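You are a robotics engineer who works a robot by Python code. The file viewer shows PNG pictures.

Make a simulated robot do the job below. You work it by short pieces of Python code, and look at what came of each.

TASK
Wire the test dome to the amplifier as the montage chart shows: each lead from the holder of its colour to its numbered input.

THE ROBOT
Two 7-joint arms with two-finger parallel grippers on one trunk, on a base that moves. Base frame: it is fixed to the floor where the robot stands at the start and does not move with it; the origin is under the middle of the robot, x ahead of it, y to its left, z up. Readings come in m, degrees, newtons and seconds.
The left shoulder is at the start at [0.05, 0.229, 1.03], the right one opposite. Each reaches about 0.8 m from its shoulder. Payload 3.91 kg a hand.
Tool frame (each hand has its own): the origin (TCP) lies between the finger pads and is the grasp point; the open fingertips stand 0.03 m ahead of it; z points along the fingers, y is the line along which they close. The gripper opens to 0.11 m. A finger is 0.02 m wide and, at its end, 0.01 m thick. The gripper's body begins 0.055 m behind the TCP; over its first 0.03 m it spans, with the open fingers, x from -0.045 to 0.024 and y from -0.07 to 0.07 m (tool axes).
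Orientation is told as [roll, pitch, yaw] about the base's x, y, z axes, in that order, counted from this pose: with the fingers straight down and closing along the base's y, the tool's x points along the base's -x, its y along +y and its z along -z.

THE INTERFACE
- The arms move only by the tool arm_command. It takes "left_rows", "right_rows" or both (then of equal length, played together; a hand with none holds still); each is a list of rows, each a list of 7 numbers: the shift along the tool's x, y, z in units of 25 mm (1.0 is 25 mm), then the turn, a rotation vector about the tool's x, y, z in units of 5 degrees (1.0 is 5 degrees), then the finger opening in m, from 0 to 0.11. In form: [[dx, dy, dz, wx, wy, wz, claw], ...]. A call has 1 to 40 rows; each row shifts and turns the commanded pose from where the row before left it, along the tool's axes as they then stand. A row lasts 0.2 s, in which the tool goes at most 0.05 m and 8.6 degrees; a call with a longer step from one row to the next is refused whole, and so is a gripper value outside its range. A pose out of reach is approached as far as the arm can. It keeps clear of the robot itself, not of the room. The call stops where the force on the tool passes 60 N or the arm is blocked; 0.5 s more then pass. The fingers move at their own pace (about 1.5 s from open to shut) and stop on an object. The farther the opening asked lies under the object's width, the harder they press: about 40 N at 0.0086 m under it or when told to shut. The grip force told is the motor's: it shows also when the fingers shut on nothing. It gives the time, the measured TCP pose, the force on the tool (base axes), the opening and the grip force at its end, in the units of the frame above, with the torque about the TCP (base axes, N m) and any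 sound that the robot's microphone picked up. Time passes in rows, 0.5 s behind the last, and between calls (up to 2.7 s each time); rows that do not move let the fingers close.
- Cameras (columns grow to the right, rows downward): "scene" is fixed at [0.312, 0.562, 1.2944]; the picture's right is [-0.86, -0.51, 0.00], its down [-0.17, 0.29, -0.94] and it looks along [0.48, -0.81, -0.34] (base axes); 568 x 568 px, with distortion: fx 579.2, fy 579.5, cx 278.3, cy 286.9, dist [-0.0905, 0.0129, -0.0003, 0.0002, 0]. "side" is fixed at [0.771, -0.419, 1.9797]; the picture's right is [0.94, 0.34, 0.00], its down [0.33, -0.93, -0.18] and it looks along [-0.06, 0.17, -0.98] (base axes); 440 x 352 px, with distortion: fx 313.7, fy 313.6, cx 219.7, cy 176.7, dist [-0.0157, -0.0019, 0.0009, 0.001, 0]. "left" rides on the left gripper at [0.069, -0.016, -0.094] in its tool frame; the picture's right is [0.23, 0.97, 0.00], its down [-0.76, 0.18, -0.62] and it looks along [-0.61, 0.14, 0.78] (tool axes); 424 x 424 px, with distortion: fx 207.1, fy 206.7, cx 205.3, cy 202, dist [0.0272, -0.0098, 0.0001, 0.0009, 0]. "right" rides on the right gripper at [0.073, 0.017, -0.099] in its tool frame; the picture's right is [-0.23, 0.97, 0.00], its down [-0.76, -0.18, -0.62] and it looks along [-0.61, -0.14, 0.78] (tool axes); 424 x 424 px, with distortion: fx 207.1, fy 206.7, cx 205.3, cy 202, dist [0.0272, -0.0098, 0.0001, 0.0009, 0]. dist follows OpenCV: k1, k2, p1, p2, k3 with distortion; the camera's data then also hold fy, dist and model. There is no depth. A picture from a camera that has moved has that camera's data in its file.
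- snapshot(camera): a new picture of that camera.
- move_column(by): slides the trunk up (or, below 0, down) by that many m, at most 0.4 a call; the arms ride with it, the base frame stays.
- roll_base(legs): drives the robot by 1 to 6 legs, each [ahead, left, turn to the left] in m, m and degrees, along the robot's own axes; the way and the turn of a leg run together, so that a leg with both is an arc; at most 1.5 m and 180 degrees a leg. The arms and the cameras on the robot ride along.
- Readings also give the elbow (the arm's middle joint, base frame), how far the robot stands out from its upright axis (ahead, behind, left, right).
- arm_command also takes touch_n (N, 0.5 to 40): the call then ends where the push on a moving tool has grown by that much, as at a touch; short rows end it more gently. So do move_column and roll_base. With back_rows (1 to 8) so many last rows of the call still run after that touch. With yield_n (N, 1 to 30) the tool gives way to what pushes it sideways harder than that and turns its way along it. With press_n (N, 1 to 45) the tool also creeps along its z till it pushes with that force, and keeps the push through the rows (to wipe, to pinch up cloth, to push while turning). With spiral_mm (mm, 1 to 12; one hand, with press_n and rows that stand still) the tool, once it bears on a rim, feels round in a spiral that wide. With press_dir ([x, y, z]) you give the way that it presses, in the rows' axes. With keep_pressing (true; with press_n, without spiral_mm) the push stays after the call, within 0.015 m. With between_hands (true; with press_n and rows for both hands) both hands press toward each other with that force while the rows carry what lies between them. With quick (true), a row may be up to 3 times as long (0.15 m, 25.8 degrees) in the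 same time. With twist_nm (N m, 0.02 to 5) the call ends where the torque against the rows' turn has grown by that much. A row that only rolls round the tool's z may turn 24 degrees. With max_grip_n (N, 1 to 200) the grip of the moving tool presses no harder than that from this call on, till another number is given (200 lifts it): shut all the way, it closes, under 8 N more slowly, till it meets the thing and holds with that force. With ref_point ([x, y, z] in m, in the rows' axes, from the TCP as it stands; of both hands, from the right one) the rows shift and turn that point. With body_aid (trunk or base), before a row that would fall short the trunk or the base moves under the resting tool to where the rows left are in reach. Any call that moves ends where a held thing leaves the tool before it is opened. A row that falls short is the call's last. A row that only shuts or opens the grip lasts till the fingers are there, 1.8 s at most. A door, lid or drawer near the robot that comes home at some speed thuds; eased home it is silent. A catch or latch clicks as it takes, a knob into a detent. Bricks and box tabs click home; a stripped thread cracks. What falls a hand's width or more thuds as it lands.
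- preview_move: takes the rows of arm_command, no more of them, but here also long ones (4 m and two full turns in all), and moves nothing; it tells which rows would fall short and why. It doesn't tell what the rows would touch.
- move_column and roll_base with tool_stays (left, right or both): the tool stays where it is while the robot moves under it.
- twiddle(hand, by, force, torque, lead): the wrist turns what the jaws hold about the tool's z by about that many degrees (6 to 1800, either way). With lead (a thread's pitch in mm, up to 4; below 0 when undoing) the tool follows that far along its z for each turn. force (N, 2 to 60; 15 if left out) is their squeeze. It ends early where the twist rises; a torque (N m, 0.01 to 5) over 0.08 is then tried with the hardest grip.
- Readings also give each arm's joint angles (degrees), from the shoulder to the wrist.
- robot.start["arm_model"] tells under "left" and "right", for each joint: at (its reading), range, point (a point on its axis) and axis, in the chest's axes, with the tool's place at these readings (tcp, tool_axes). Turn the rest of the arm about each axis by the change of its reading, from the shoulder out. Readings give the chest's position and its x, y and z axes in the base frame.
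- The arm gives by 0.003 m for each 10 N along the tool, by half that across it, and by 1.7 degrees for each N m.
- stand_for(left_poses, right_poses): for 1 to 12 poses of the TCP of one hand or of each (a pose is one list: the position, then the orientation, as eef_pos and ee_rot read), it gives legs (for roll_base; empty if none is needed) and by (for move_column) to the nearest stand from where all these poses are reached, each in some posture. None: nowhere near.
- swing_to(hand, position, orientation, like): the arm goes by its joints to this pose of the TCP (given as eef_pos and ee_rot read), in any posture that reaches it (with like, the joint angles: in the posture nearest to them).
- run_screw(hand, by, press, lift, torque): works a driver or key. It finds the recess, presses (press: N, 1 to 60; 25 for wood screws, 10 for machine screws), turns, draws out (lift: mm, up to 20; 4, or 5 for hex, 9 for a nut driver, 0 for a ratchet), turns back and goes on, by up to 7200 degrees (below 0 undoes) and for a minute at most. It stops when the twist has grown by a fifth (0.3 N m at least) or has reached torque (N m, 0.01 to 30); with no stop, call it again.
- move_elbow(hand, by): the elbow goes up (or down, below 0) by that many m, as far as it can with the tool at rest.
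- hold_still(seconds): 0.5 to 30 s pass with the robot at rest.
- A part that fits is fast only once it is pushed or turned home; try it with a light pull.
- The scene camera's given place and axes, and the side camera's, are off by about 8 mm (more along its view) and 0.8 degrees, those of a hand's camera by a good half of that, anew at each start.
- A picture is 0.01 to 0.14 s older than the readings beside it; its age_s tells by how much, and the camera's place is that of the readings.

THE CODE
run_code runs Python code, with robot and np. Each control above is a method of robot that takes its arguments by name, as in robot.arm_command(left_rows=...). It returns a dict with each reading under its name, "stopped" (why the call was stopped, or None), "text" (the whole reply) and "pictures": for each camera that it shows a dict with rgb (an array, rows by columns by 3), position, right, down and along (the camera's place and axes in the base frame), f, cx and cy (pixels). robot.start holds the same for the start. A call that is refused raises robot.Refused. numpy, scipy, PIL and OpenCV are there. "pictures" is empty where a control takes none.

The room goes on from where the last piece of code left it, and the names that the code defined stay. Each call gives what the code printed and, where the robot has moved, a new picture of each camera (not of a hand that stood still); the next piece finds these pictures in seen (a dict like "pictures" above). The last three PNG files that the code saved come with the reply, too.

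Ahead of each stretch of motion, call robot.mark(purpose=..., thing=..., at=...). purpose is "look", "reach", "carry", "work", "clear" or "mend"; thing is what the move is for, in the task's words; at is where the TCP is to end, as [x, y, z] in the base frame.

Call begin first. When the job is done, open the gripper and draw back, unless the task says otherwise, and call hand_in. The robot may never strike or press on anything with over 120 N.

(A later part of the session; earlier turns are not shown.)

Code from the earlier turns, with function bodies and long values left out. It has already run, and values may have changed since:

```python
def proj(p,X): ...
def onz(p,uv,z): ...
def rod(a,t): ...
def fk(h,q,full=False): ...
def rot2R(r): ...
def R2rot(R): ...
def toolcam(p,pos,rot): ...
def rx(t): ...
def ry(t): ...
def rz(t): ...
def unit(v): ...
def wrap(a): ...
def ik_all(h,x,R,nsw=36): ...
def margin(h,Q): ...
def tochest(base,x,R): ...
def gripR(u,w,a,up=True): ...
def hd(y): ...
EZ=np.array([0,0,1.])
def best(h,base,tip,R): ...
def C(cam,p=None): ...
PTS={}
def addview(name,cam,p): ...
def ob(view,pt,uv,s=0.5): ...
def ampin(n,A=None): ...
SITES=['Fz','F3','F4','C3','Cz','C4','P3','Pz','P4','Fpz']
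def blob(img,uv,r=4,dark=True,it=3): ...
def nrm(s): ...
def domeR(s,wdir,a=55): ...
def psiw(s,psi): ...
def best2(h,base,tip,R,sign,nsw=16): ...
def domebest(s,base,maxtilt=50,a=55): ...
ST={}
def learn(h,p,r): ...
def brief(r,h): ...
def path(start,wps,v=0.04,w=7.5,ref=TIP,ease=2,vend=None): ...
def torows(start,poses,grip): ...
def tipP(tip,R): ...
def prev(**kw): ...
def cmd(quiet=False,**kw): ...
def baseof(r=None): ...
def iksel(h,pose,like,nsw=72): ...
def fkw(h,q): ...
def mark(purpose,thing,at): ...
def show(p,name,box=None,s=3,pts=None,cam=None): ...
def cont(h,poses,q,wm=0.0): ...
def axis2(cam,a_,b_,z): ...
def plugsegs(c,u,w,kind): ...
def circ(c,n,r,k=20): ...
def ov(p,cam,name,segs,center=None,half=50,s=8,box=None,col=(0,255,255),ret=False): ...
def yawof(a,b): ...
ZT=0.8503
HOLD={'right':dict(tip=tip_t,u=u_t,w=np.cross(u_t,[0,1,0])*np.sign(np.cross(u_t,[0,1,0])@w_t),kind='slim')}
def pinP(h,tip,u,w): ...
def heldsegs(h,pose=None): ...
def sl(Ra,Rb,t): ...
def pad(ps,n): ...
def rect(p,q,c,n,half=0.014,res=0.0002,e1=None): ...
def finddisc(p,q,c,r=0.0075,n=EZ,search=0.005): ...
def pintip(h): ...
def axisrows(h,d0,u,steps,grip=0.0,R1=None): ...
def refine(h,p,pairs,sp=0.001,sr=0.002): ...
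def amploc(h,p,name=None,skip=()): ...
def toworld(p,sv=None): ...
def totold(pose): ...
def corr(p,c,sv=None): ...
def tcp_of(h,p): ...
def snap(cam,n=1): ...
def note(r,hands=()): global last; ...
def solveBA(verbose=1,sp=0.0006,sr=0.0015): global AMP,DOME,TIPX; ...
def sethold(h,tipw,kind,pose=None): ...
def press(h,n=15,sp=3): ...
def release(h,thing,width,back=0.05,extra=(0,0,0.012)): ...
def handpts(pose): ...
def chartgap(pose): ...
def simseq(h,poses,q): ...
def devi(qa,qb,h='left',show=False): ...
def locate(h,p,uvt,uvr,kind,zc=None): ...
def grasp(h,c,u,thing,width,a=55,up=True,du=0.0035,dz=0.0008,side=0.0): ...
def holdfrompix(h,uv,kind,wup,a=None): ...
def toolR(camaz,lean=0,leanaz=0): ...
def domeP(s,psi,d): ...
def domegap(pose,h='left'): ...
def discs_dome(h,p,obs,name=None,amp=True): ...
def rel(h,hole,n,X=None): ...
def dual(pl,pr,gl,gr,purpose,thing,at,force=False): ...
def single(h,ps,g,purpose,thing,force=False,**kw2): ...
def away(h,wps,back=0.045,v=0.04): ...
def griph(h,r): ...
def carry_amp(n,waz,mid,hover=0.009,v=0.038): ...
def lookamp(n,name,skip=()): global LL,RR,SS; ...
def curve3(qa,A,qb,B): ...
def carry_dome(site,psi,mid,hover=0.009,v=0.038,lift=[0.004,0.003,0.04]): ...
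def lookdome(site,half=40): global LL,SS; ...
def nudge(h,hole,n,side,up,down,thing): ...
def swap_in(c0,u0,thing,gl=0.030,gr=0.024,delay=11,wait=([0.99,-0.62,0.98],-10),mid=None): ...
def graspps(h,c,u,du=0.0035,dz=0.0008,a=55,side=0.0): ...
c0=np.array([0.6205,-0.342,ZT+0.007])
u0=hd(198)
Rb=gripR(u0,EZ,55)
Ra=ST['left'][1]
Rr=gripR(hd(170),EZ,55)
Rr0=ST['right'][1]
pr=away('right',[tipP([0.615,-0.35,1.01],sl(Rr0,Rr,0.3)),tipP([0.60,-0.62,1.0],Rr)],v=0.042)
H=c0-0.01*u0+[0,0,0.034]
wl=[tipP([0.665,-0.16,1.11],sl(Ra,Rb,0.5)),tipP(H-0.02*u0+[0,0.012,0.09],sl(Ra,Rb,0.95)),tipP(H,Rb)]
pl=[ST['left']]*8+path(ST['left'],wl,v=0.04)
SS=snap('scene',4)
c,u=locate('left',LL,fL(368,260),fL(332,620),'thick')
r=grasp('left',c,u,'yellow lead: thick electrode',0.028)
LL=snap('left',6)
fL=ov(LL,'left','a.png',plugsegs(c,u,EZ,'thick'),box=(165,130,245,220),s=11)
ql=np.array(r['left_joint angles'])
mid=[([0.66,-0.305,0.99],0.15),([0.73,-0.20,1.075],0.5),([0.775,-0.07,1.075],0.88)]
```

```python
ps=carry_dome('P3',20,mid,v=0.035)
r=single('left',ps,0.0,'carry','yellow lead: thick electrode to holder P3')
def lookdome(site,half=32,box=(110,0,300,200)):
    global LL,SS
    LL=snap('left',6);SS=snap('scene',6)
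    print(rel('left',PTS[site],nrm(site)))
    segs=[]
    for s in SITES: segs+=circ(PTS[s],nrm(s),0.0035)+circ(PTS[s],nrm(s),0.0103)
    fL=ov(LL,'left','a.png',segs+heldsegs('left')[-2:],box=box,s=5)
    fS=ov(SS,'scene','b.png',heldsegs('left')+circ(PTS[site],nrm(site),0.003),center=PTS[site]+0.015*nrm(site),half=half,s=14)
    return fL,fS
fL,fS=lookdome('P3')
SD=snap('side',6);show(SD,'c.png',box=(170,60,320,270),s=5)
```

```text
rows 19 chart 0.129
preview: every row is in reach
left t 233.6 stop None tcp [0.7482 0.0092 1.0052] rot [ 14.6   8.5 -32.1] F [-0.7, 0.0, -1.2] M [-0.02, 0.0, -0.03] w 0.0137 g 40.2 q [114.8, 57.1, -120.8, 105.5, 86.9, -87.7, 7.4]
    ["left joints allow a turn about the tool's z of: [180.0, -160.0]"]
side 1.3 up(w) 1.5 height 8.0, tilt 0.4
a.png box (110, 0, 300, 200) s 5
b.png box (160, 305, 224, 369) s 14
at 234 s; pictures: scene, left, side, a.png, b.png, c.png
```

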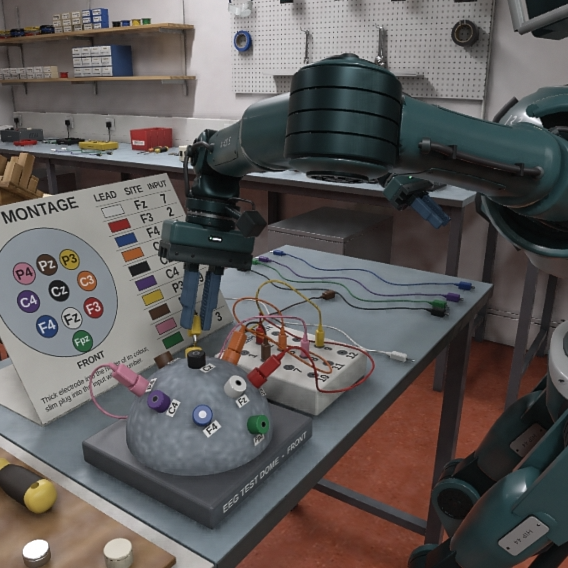

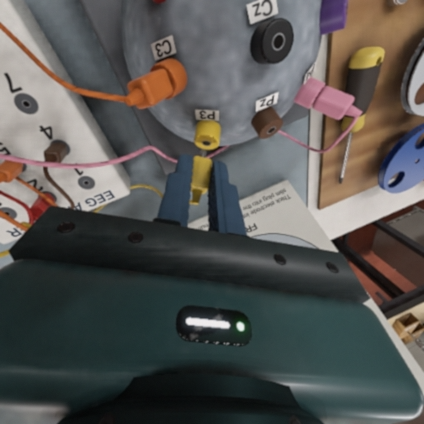

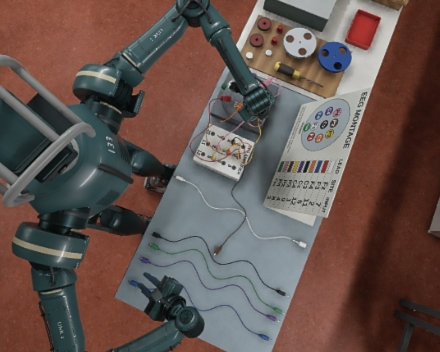

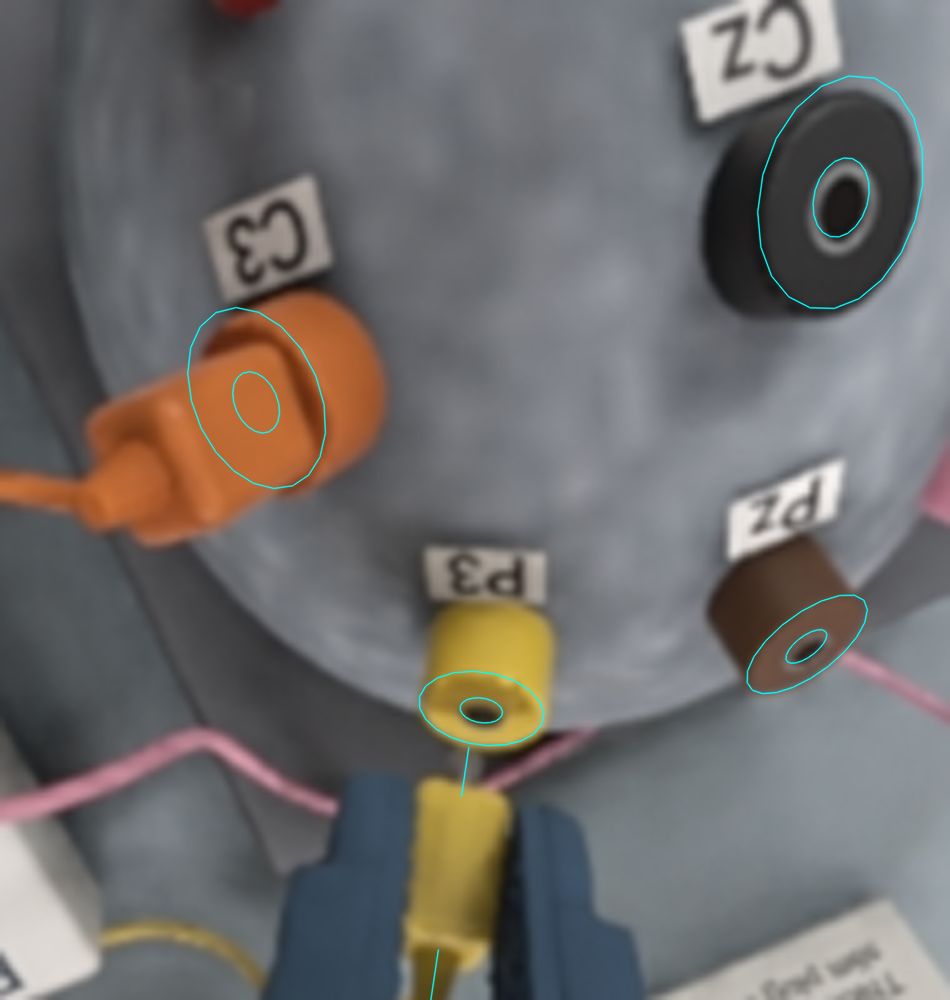

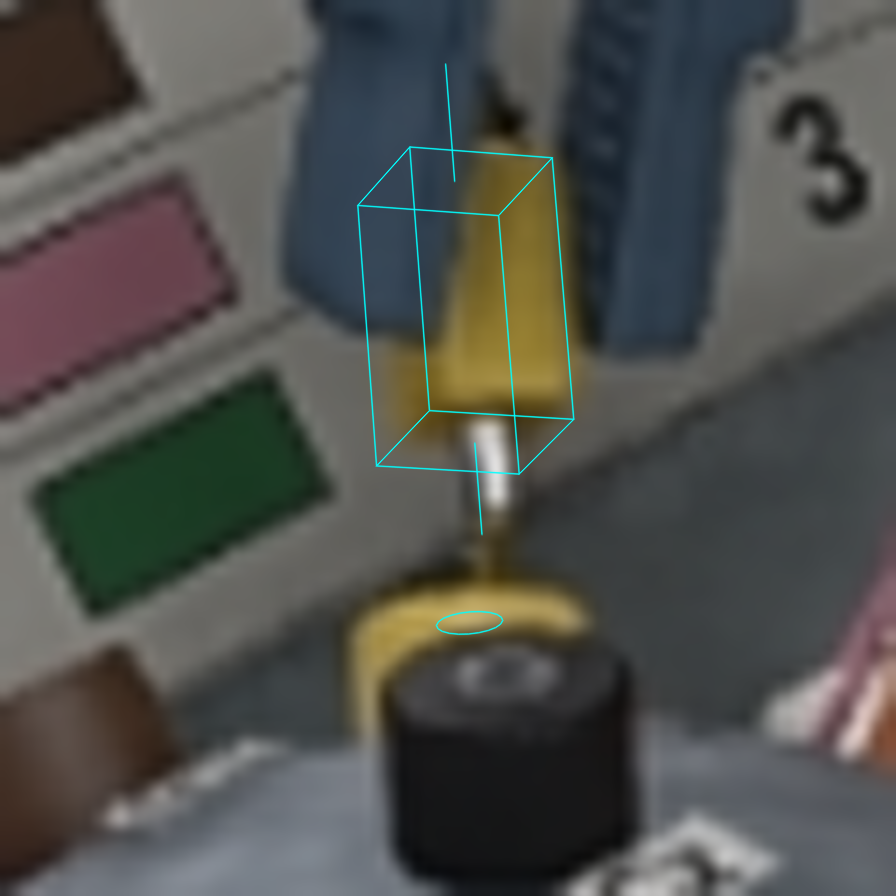

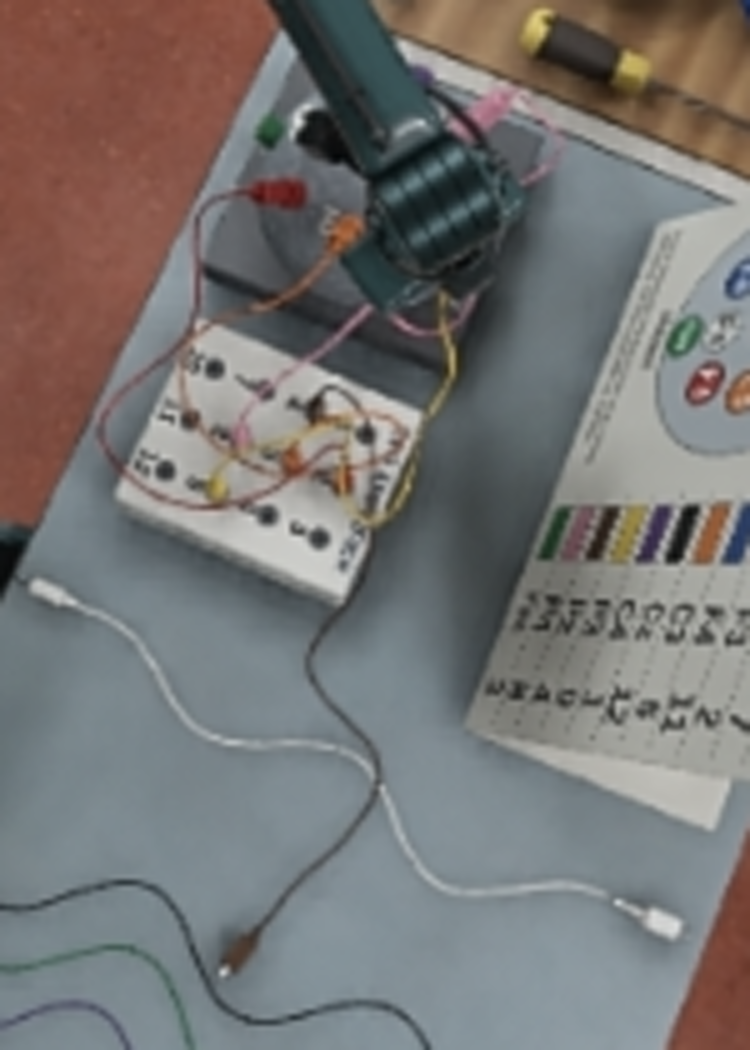

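```python
p2=discs_dome('left',LL,{'Cz':fL(843,208),'Pz':fL(807,648),'P3':fL(484,713)},amp=True)
print(rel('left',PTS['P3'],nrm('P3')))
fS=ov(SS,'scene','b.png',heldsegs('left')+circ(PTS['P3'],nrm('P3'),0.003)+circ(PTS['P3'],nrm('P3'),0.0103),center=PTS['P3']+0.015*nrm('P3'),half=30,s=16)
x,R=ST['left'];w=R@HOLD['left']['w'];s=np.cross(w,-nrm('P3'));q=C('scene',SS);P=PTS['P3'];print('px per mm: side',(proj(q,P+0.001*s)-proj(q,P))*16,'up',(proj(q,P+0.001*w)-proj(q,P))*16,'n',(proj(q,P+0.001*nrm('P3'))-proj(q,P))*16)
```

```text
discs [1, 7] corr [-0.6 -0.2 -1.2] [ 0.01 -0.03  0.07] rms 0.17
side 2.2 up(w) 2.5 height 8.3, tilt 0.4
b.png box (162, 307, 222, 367) s 16
px per mm: side [[11.8064  0.4843]] up [[ 4.4095 -4.3161]] n [[ -0.9829 -11.8436]]
at 234 s; pictures: b.png
```

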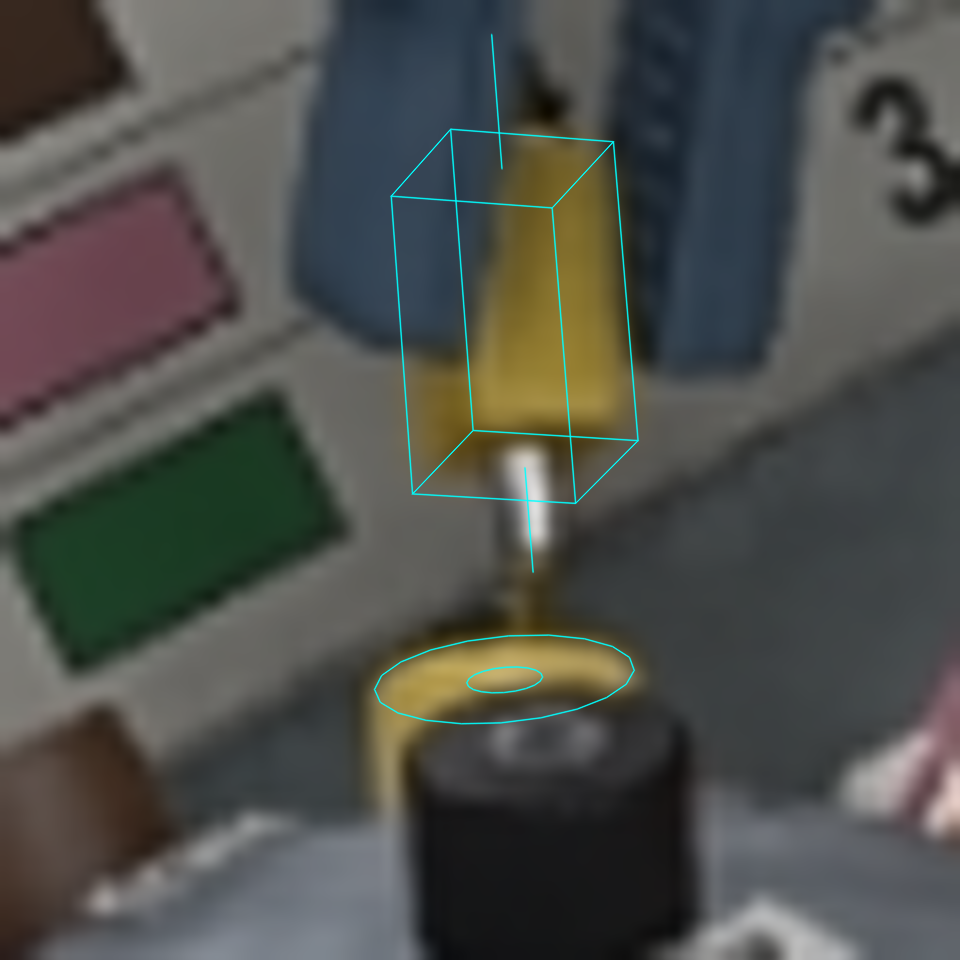

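```python
r=nudge('left',PTS['P3'],nrm('P3'),-2.2,-2.3,2.0,'yellow lead: thick electrode into holder P3')
r=press('left',15,3)
print(rel('left',PTS['P3'],nrm('P3')))
SS=snap('scene',6);SD=snap('side',6)
cb=np.array([0.782,-0.465,ZT+0.007]);ub=hd(-88)
ov(SS,'scene','b.png',plugsegs(cb,ub,EZ,'thick'),center=cb,half=30,s=12)
fD=ov(SD,'side','c.png',plugsegs(cb,ub,EZ,'thick'),center=cb,half=25,s=14)
```

```text
left t 234.1 stop None tcp [0.7499 0.0118 1.003 ] rot [ 14.6   8.6 -32.1] F [0.9, 0.8, -0.1] M [0.05, 0.03, 0.0] w 0.0137 g 40.1 q [114.4, 57.0, -120.9, 104.6, 86.7, -87.4, 6.7]
    ["left joints allow a turn about the tool's z of: [170.0, -160.0]"]
side -1.1 up(w) -0.4 height 5.8, tilt 0.4
left t 237.8 stop stopped in row 2 (left hand): it sank and bears again, or is held from two sides; the commanded pose is now the measured one tcp [0.7414 0.0199 0.9913] rot [ 13.8   6.5 -32.8] F [-0.9, -3.4, 0.4] M [-0.05, 0.03, 0.01] w 0.0137 g 40.4 q [113.5, 60.8, -120.8, 106.8, 84.7, -85.1, 5.7]
    ["left joints allow a turn about the tool's z of: [170.0, -160.0]", 'the left tool went since the first touch: [-0.0035, 0.004, -0.0035]', 'heard: snap', 'stopped in row 2 (left hand): it sank and bears again, or is held from two sides; the commanded pose is now the measured one']
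side 0.4 up(w) -1.7 height -10.0, tilt 2.0
b.png box (299, 265, 359, 325) s 12
c.png box (191, 224, 241, 274) s 14
at 238 s; pictures: scene, left, side, b.png, c.png
```

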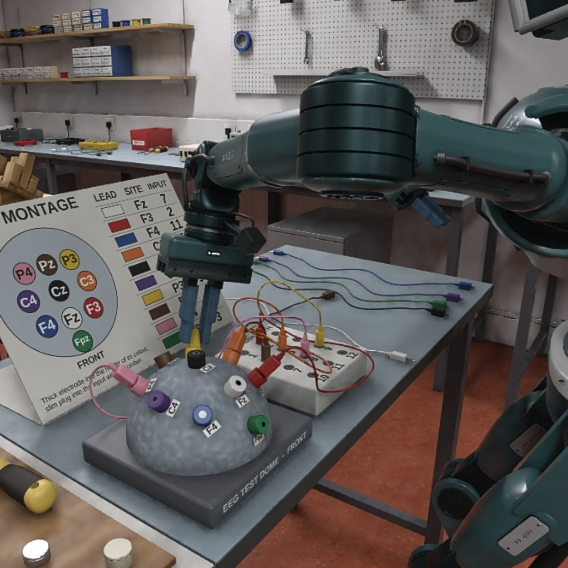

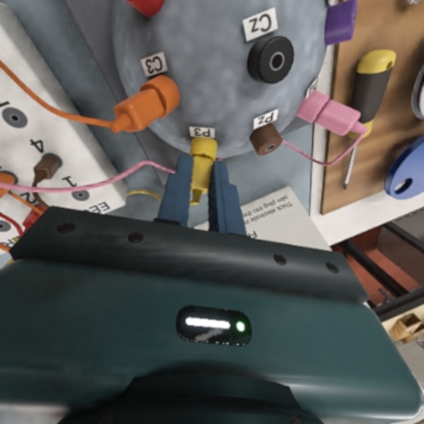

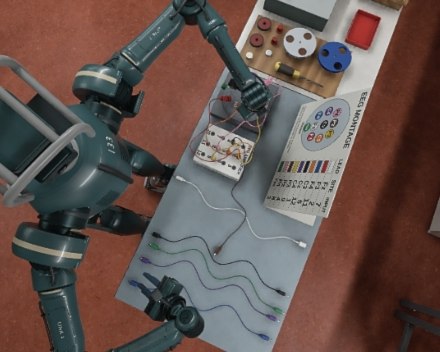

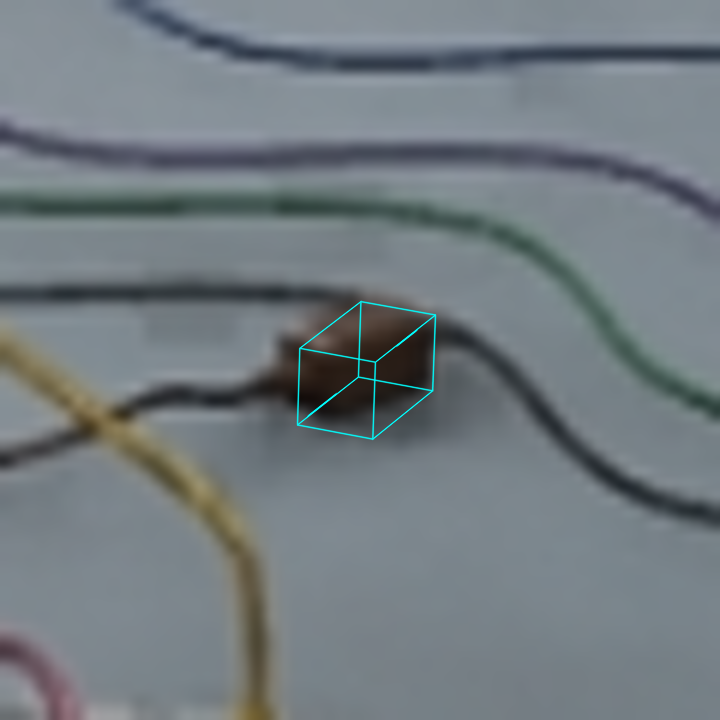

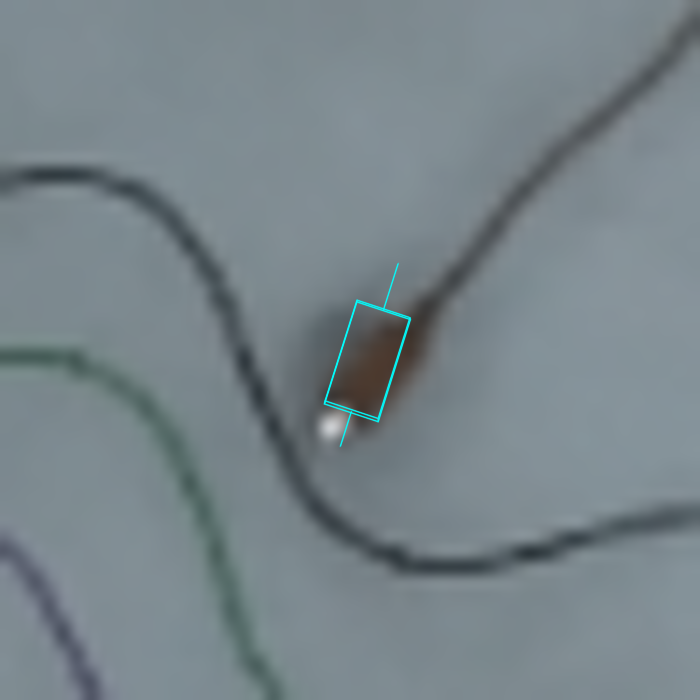

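```python
cb=np.array([0.785,-0.465,ZT+0.007]);ub=hd(-104)
ql=np.array(r['left_joint angles'])
Rb=gripR(ub,EZ,55);Ra=ST['left'][1];H=cb-0.01*ub+[0,0,0.034]
pl=away('left',[tipP([0.77,-0.10,1.085],sl(Ra,Rb,0.25)),tipP([0.785,-0.30,1.06],sl(Ra,Rb,0.7)),tipP(H-0.02*ub+[0,0,0.06],Rb),tipP(H,Rb)],back=0.055)
print(simseq('left',pl[::2]+[pl[-1]],ql),min(np.linalg.norm(handpts(a)[:,None]-handpts(ST['right'])[None],axis=2).min() for a in pl))
r=single('left',pl,0.028,'reach','brown lead: thick electrode')
LL=snap('left',6)
fL=ov(LL,'left','a.png',plugsegs(cb,ub,EZ,'thick'),box=(150,120,270,240),s=8)
SS=snap('scene',4);show(SS,'b.png',box=(160,250,400,430),s=5)
```

```text
(17, array([ 75.,  14., -98.,  70., 137., -49., 100.]), 18) 0.17606882570798105
rows 22 chart 0.082
preview: every row is in reach
left t 242.9 stop None tcp [ 0.7947 -0.4273  0.9074] rot [ 0.1 55.1 76.2] F [-1.0, 0.1, -0.5] M [0.0, 0.01, -0.03] w 0.0278 g 0.1 q [75.7, 14.4, -99.3, 69.7, 138.9, -48.8, 98.5]
    ["left joints allow a turn about the tool's z of: [280.0, -80.0]"]
a.png box (150, 120, 270, 240) s 8
at 243 s; pictures: scene, left, side, a.png, b.png
```

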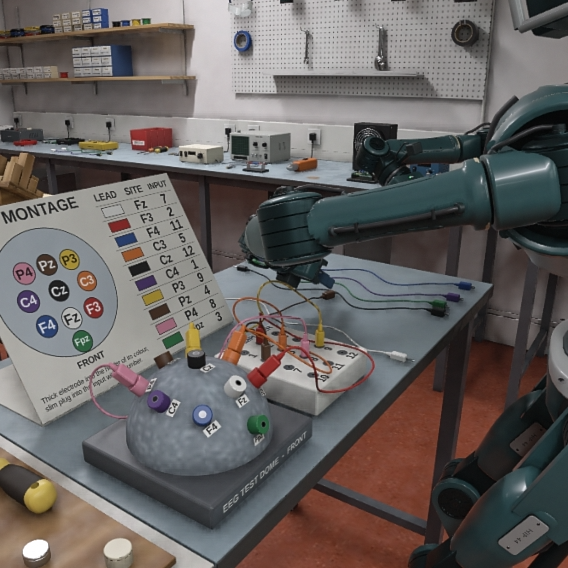

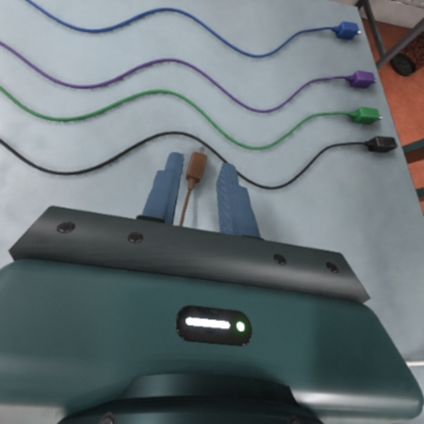

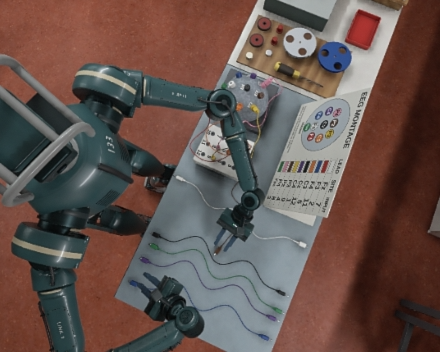

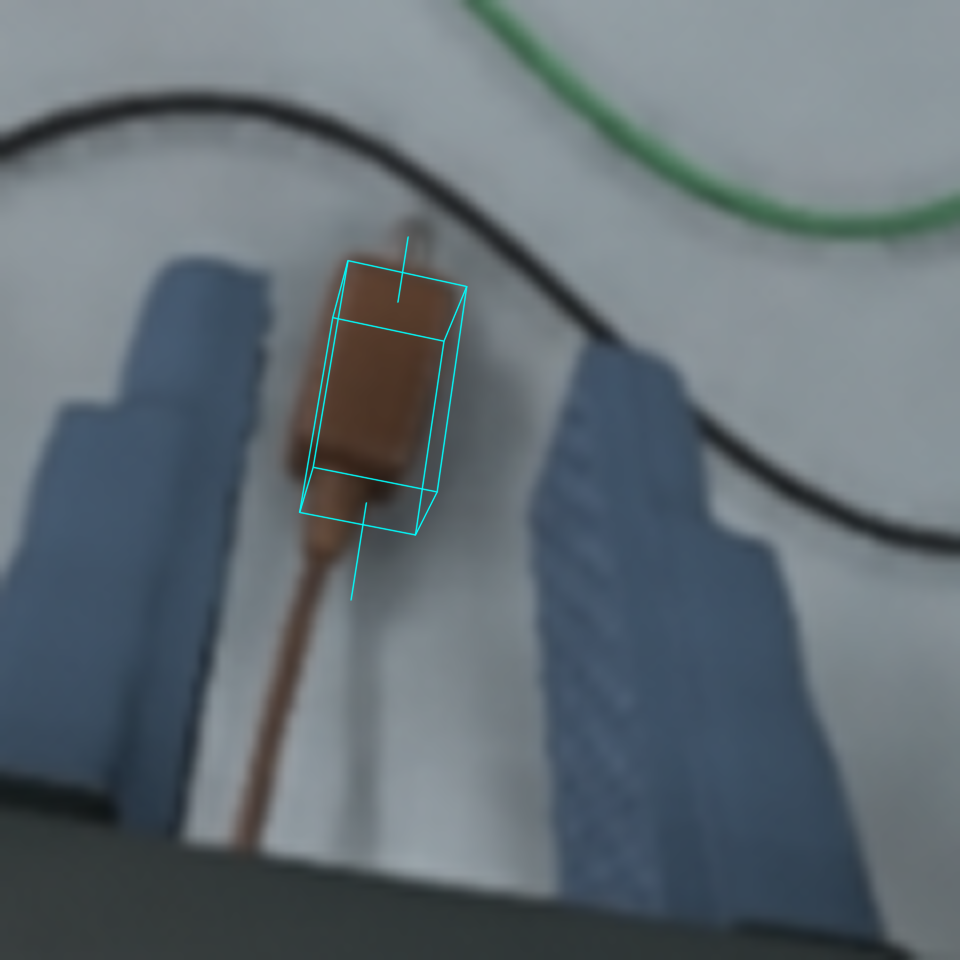

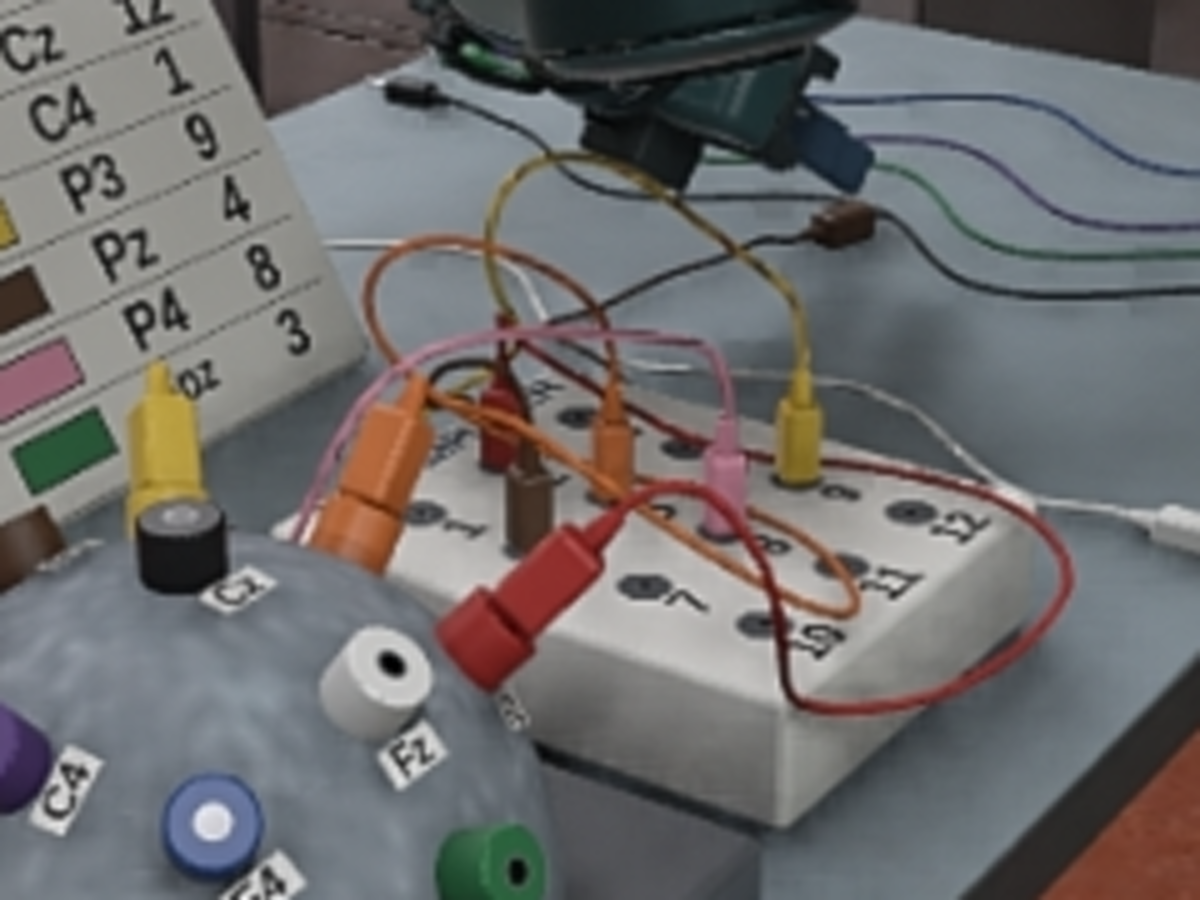

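```python
LL=snap('left',10);SS=snap('scene',10)
c,u=locate('left',LL,fL(419,216),fL(320,560),'thick')
fL2=ov(LL,'left','a.png',plugsegs(c,u,EZ,'thick'),box=(170,135,235,205),s=14)
fS=ov(SS,'scene','b.png',plugsegs(c,u,EZ,'thick'),center=c,half=20,s=20)
show(SS,'c.png',box=(309,275,349,315),s=20)
q=C('left',LL)
for uv in [(200,102),(400,170),(500,243),(600,335),(700,420)]:
    P=onz(q,fL(*uv),ZT+0.0012);d=P-c;print('black cable along %.1f side %.1f'%(d@u*1000,d@np.cross(EZ,u)*1000))
```

```text
centre [ 0.7855 -0.4688  0.8573] yaw -110.3 length 46.3 of 47.0
a.png box (170, 135, 235, 205) s 14
b.png box (308, 274, 348, 314) s 20
black cable along 31.1 side 29.8
black cable along 30.8 side 3.8
black cable along 25.3 side -10.8
black cable along 17.1 side -26.0
black cable along 9.9 side -40.9
at 243 s; pictures: a.png, b.png, c.png
```

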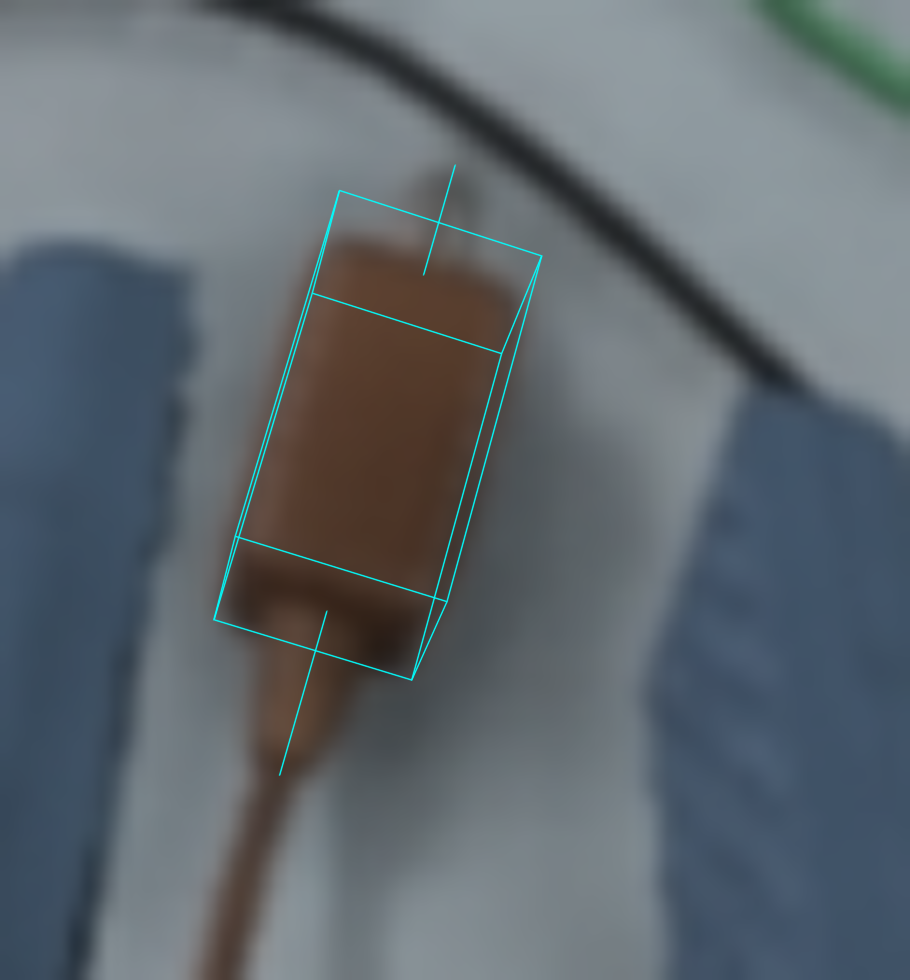

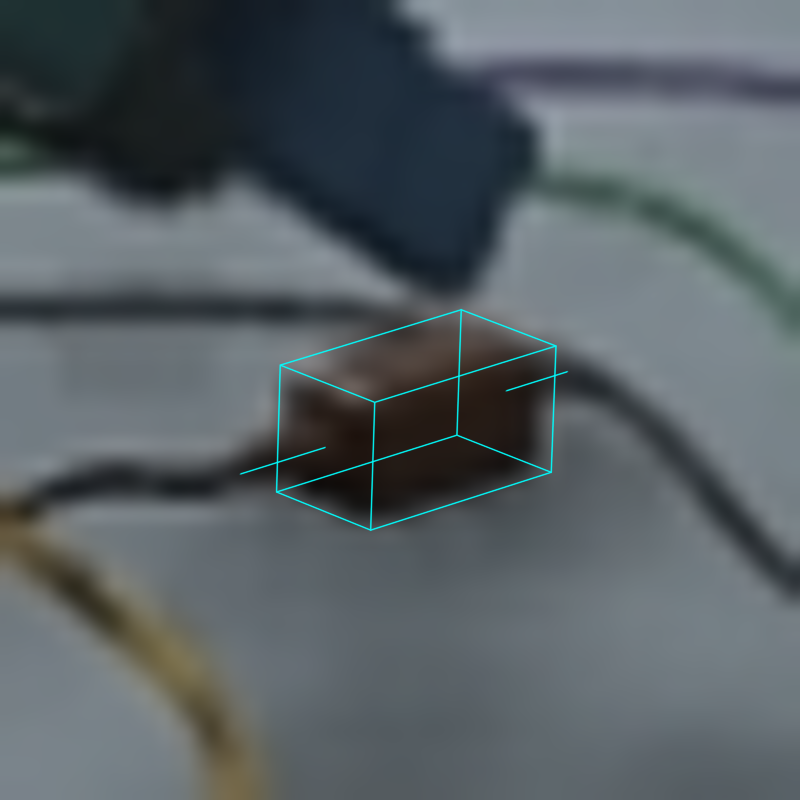

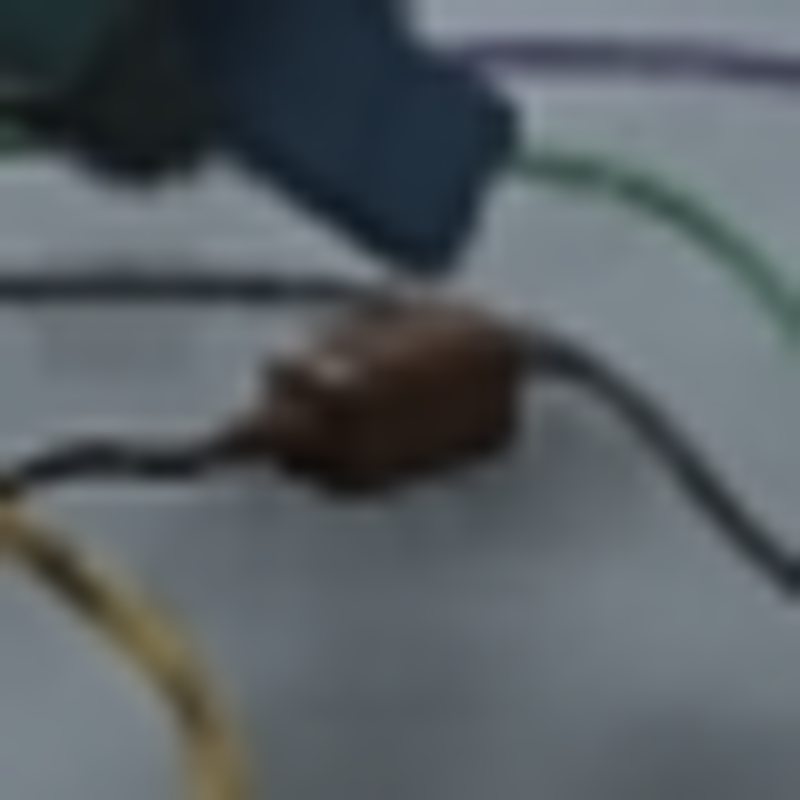

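```python
c=c-0.0008*u
r=grasp('left',c,u,'brown lead: thick electrode',0.027)
hh=griph('left',r)
LL=snap('left',6)
fL=ov(LL,'left','a.png',plugsegs(c,u,EZ,'thick'),box=(165,130,245,220),s=11)
```

```text
left t 245.4 stop None tcp [ 0.7915 -0.4509  0.8764] rot [-0.3 54.8 69.3] F [-0.5, 1.0, -0.4] M [0.02, 0.0, 0.0] w 0.0138 g 40.0 q [71.5, 6.5, -98.0, 57.9, 138.4, -56.0, 90.8]
    ["left joints allow a turn about the tool's z of: [270.0, -90.0]"]
tip-T [-1.6 -2.6 -0.2]
tip heights 8.8 9.1
a.png box (165, 130, 245, 220) s 11
at 245 s; pictures: scene, left, side, a.png
```

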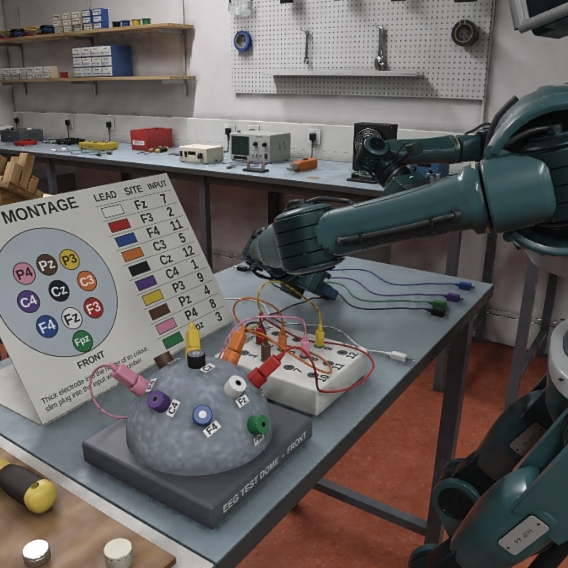

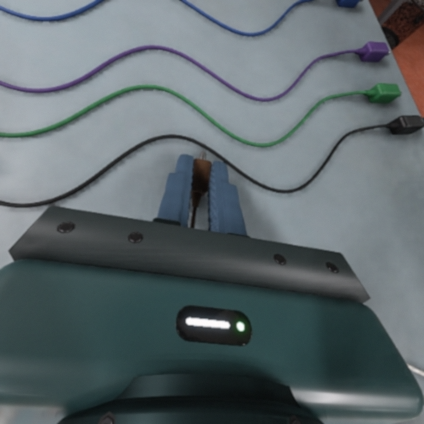

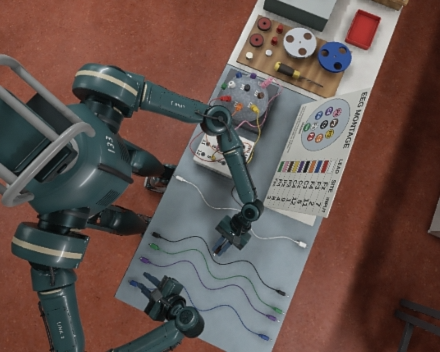

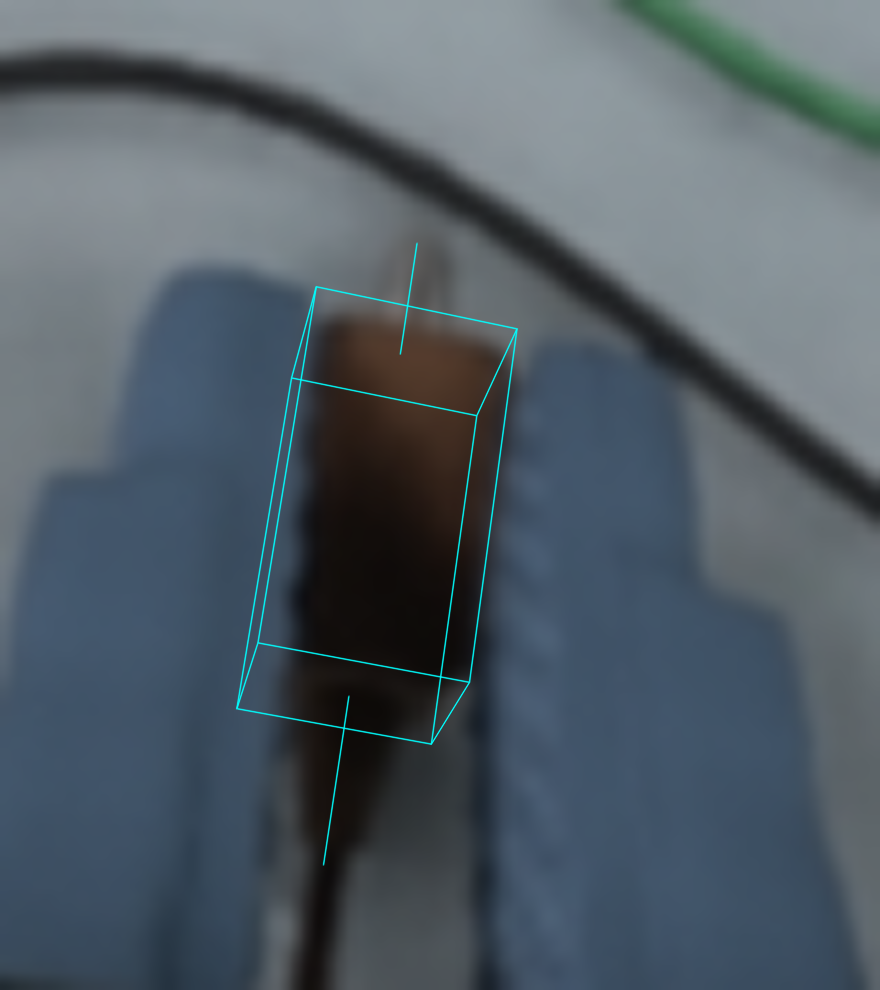

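```python
holdfrompix('left',fL(420,240),'thick',-0.0015)
ql=np.array(r['left_joint angles'])
mid=[([0.81,-0.375,0.975],0.15),([0.835,-0.20,1.06],0.5),([0.825,-0.02,1.075],0.88)]
for psi in (-30,-15,0,15,30):
    ps=carry_dome('Pz',psi,mid,lift=[0.002,0.005,0.04])
    R=ps[-1][1];print(psi,len(ps),simseq('left',ps[::2]+[ps[-1]],ql),'z',R[:,2].round(2),'x',R[:,0].round(2),'chart',round(min(chartgap(p) for p in ps),3))
```

```text
hold tip [ 7.7 -0.4 43.6] along 15.5 up -1.5 u [ 0.5766 -0.      0.817 ]
-30 22 (17, array([ 114.,   64., -122.,   76.,  119.,  -85.,  -28.]), 20) z [-0.06 -0.28 -0.96] x [-0.88  0.47 -0.08] chart 0.07
-15 21 (18, array([ 116.,   66., -121.,   84.,  109.,  -83.,   -8.]), 18) z [-0.   -0.15 -0.99] x [-0.96  0.28 -0.04] chart 0.07
0 21 (19, array([ 114.,   67., -117.,   91.,   99.,  -84.,   12.]), 15) z [ 0.02 -0.   -1.  ] x [-1.    0.07 -0.02] chart 0.07
15 21 (19, array([ 117.,   64., -121.,   95.,   93.,  -85.,   31.]), 13) z [ 0.02  0.15 -0.99] x [-0.99 -0.14 -0.04] chart 0.07
30 21 (18, array([ 117.,   60., -123.,   96.,   88.,  -88.,   49.]), 11) z [-0.02  0.29 -0.96] x [-0.94 -0.34 -0.08] chart 0.07
at 245 s; pictures: none, as the robot has not moved
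```

```python
ps=carry_dome('Pz',0,mid,lift=[0.002,0.005,0.04],v=0.035)
r=single('left',ps,0.0,'carry','brown lead: thick electrode to holder Pz')
fL,fS=lookdome('Pz')
SD=snap('side',6);show(SD,'c.png',box=(170,60,320,270),s=5)
```

```text
rows 22 chart 0.07
preview: every row is in reach
left t 250.2 stop None tcp [0.7606 0.0822 1.0219] rot [ 0.1 -1.1 -4. ] F [0.3, -0.5, 0.2] M [0.01, 0.01, -0.02] w 0.0138 g 40.1 q [107.0, 67.5, -106.9, 89.7, 96.1, -87.9, 12.4]
    ["left joints allow a turn about the tool's z of: [180.0, -160.0]"]
side -0.5 up(w) 0.9 height 10.8, tilt 0.2
a.png box (110, 0, 300, 200) s 5
b.png box (123, 310, 187, 374) s 14
at 250 s; pictures: scene, left, side, a.png, b.png, c.png
```

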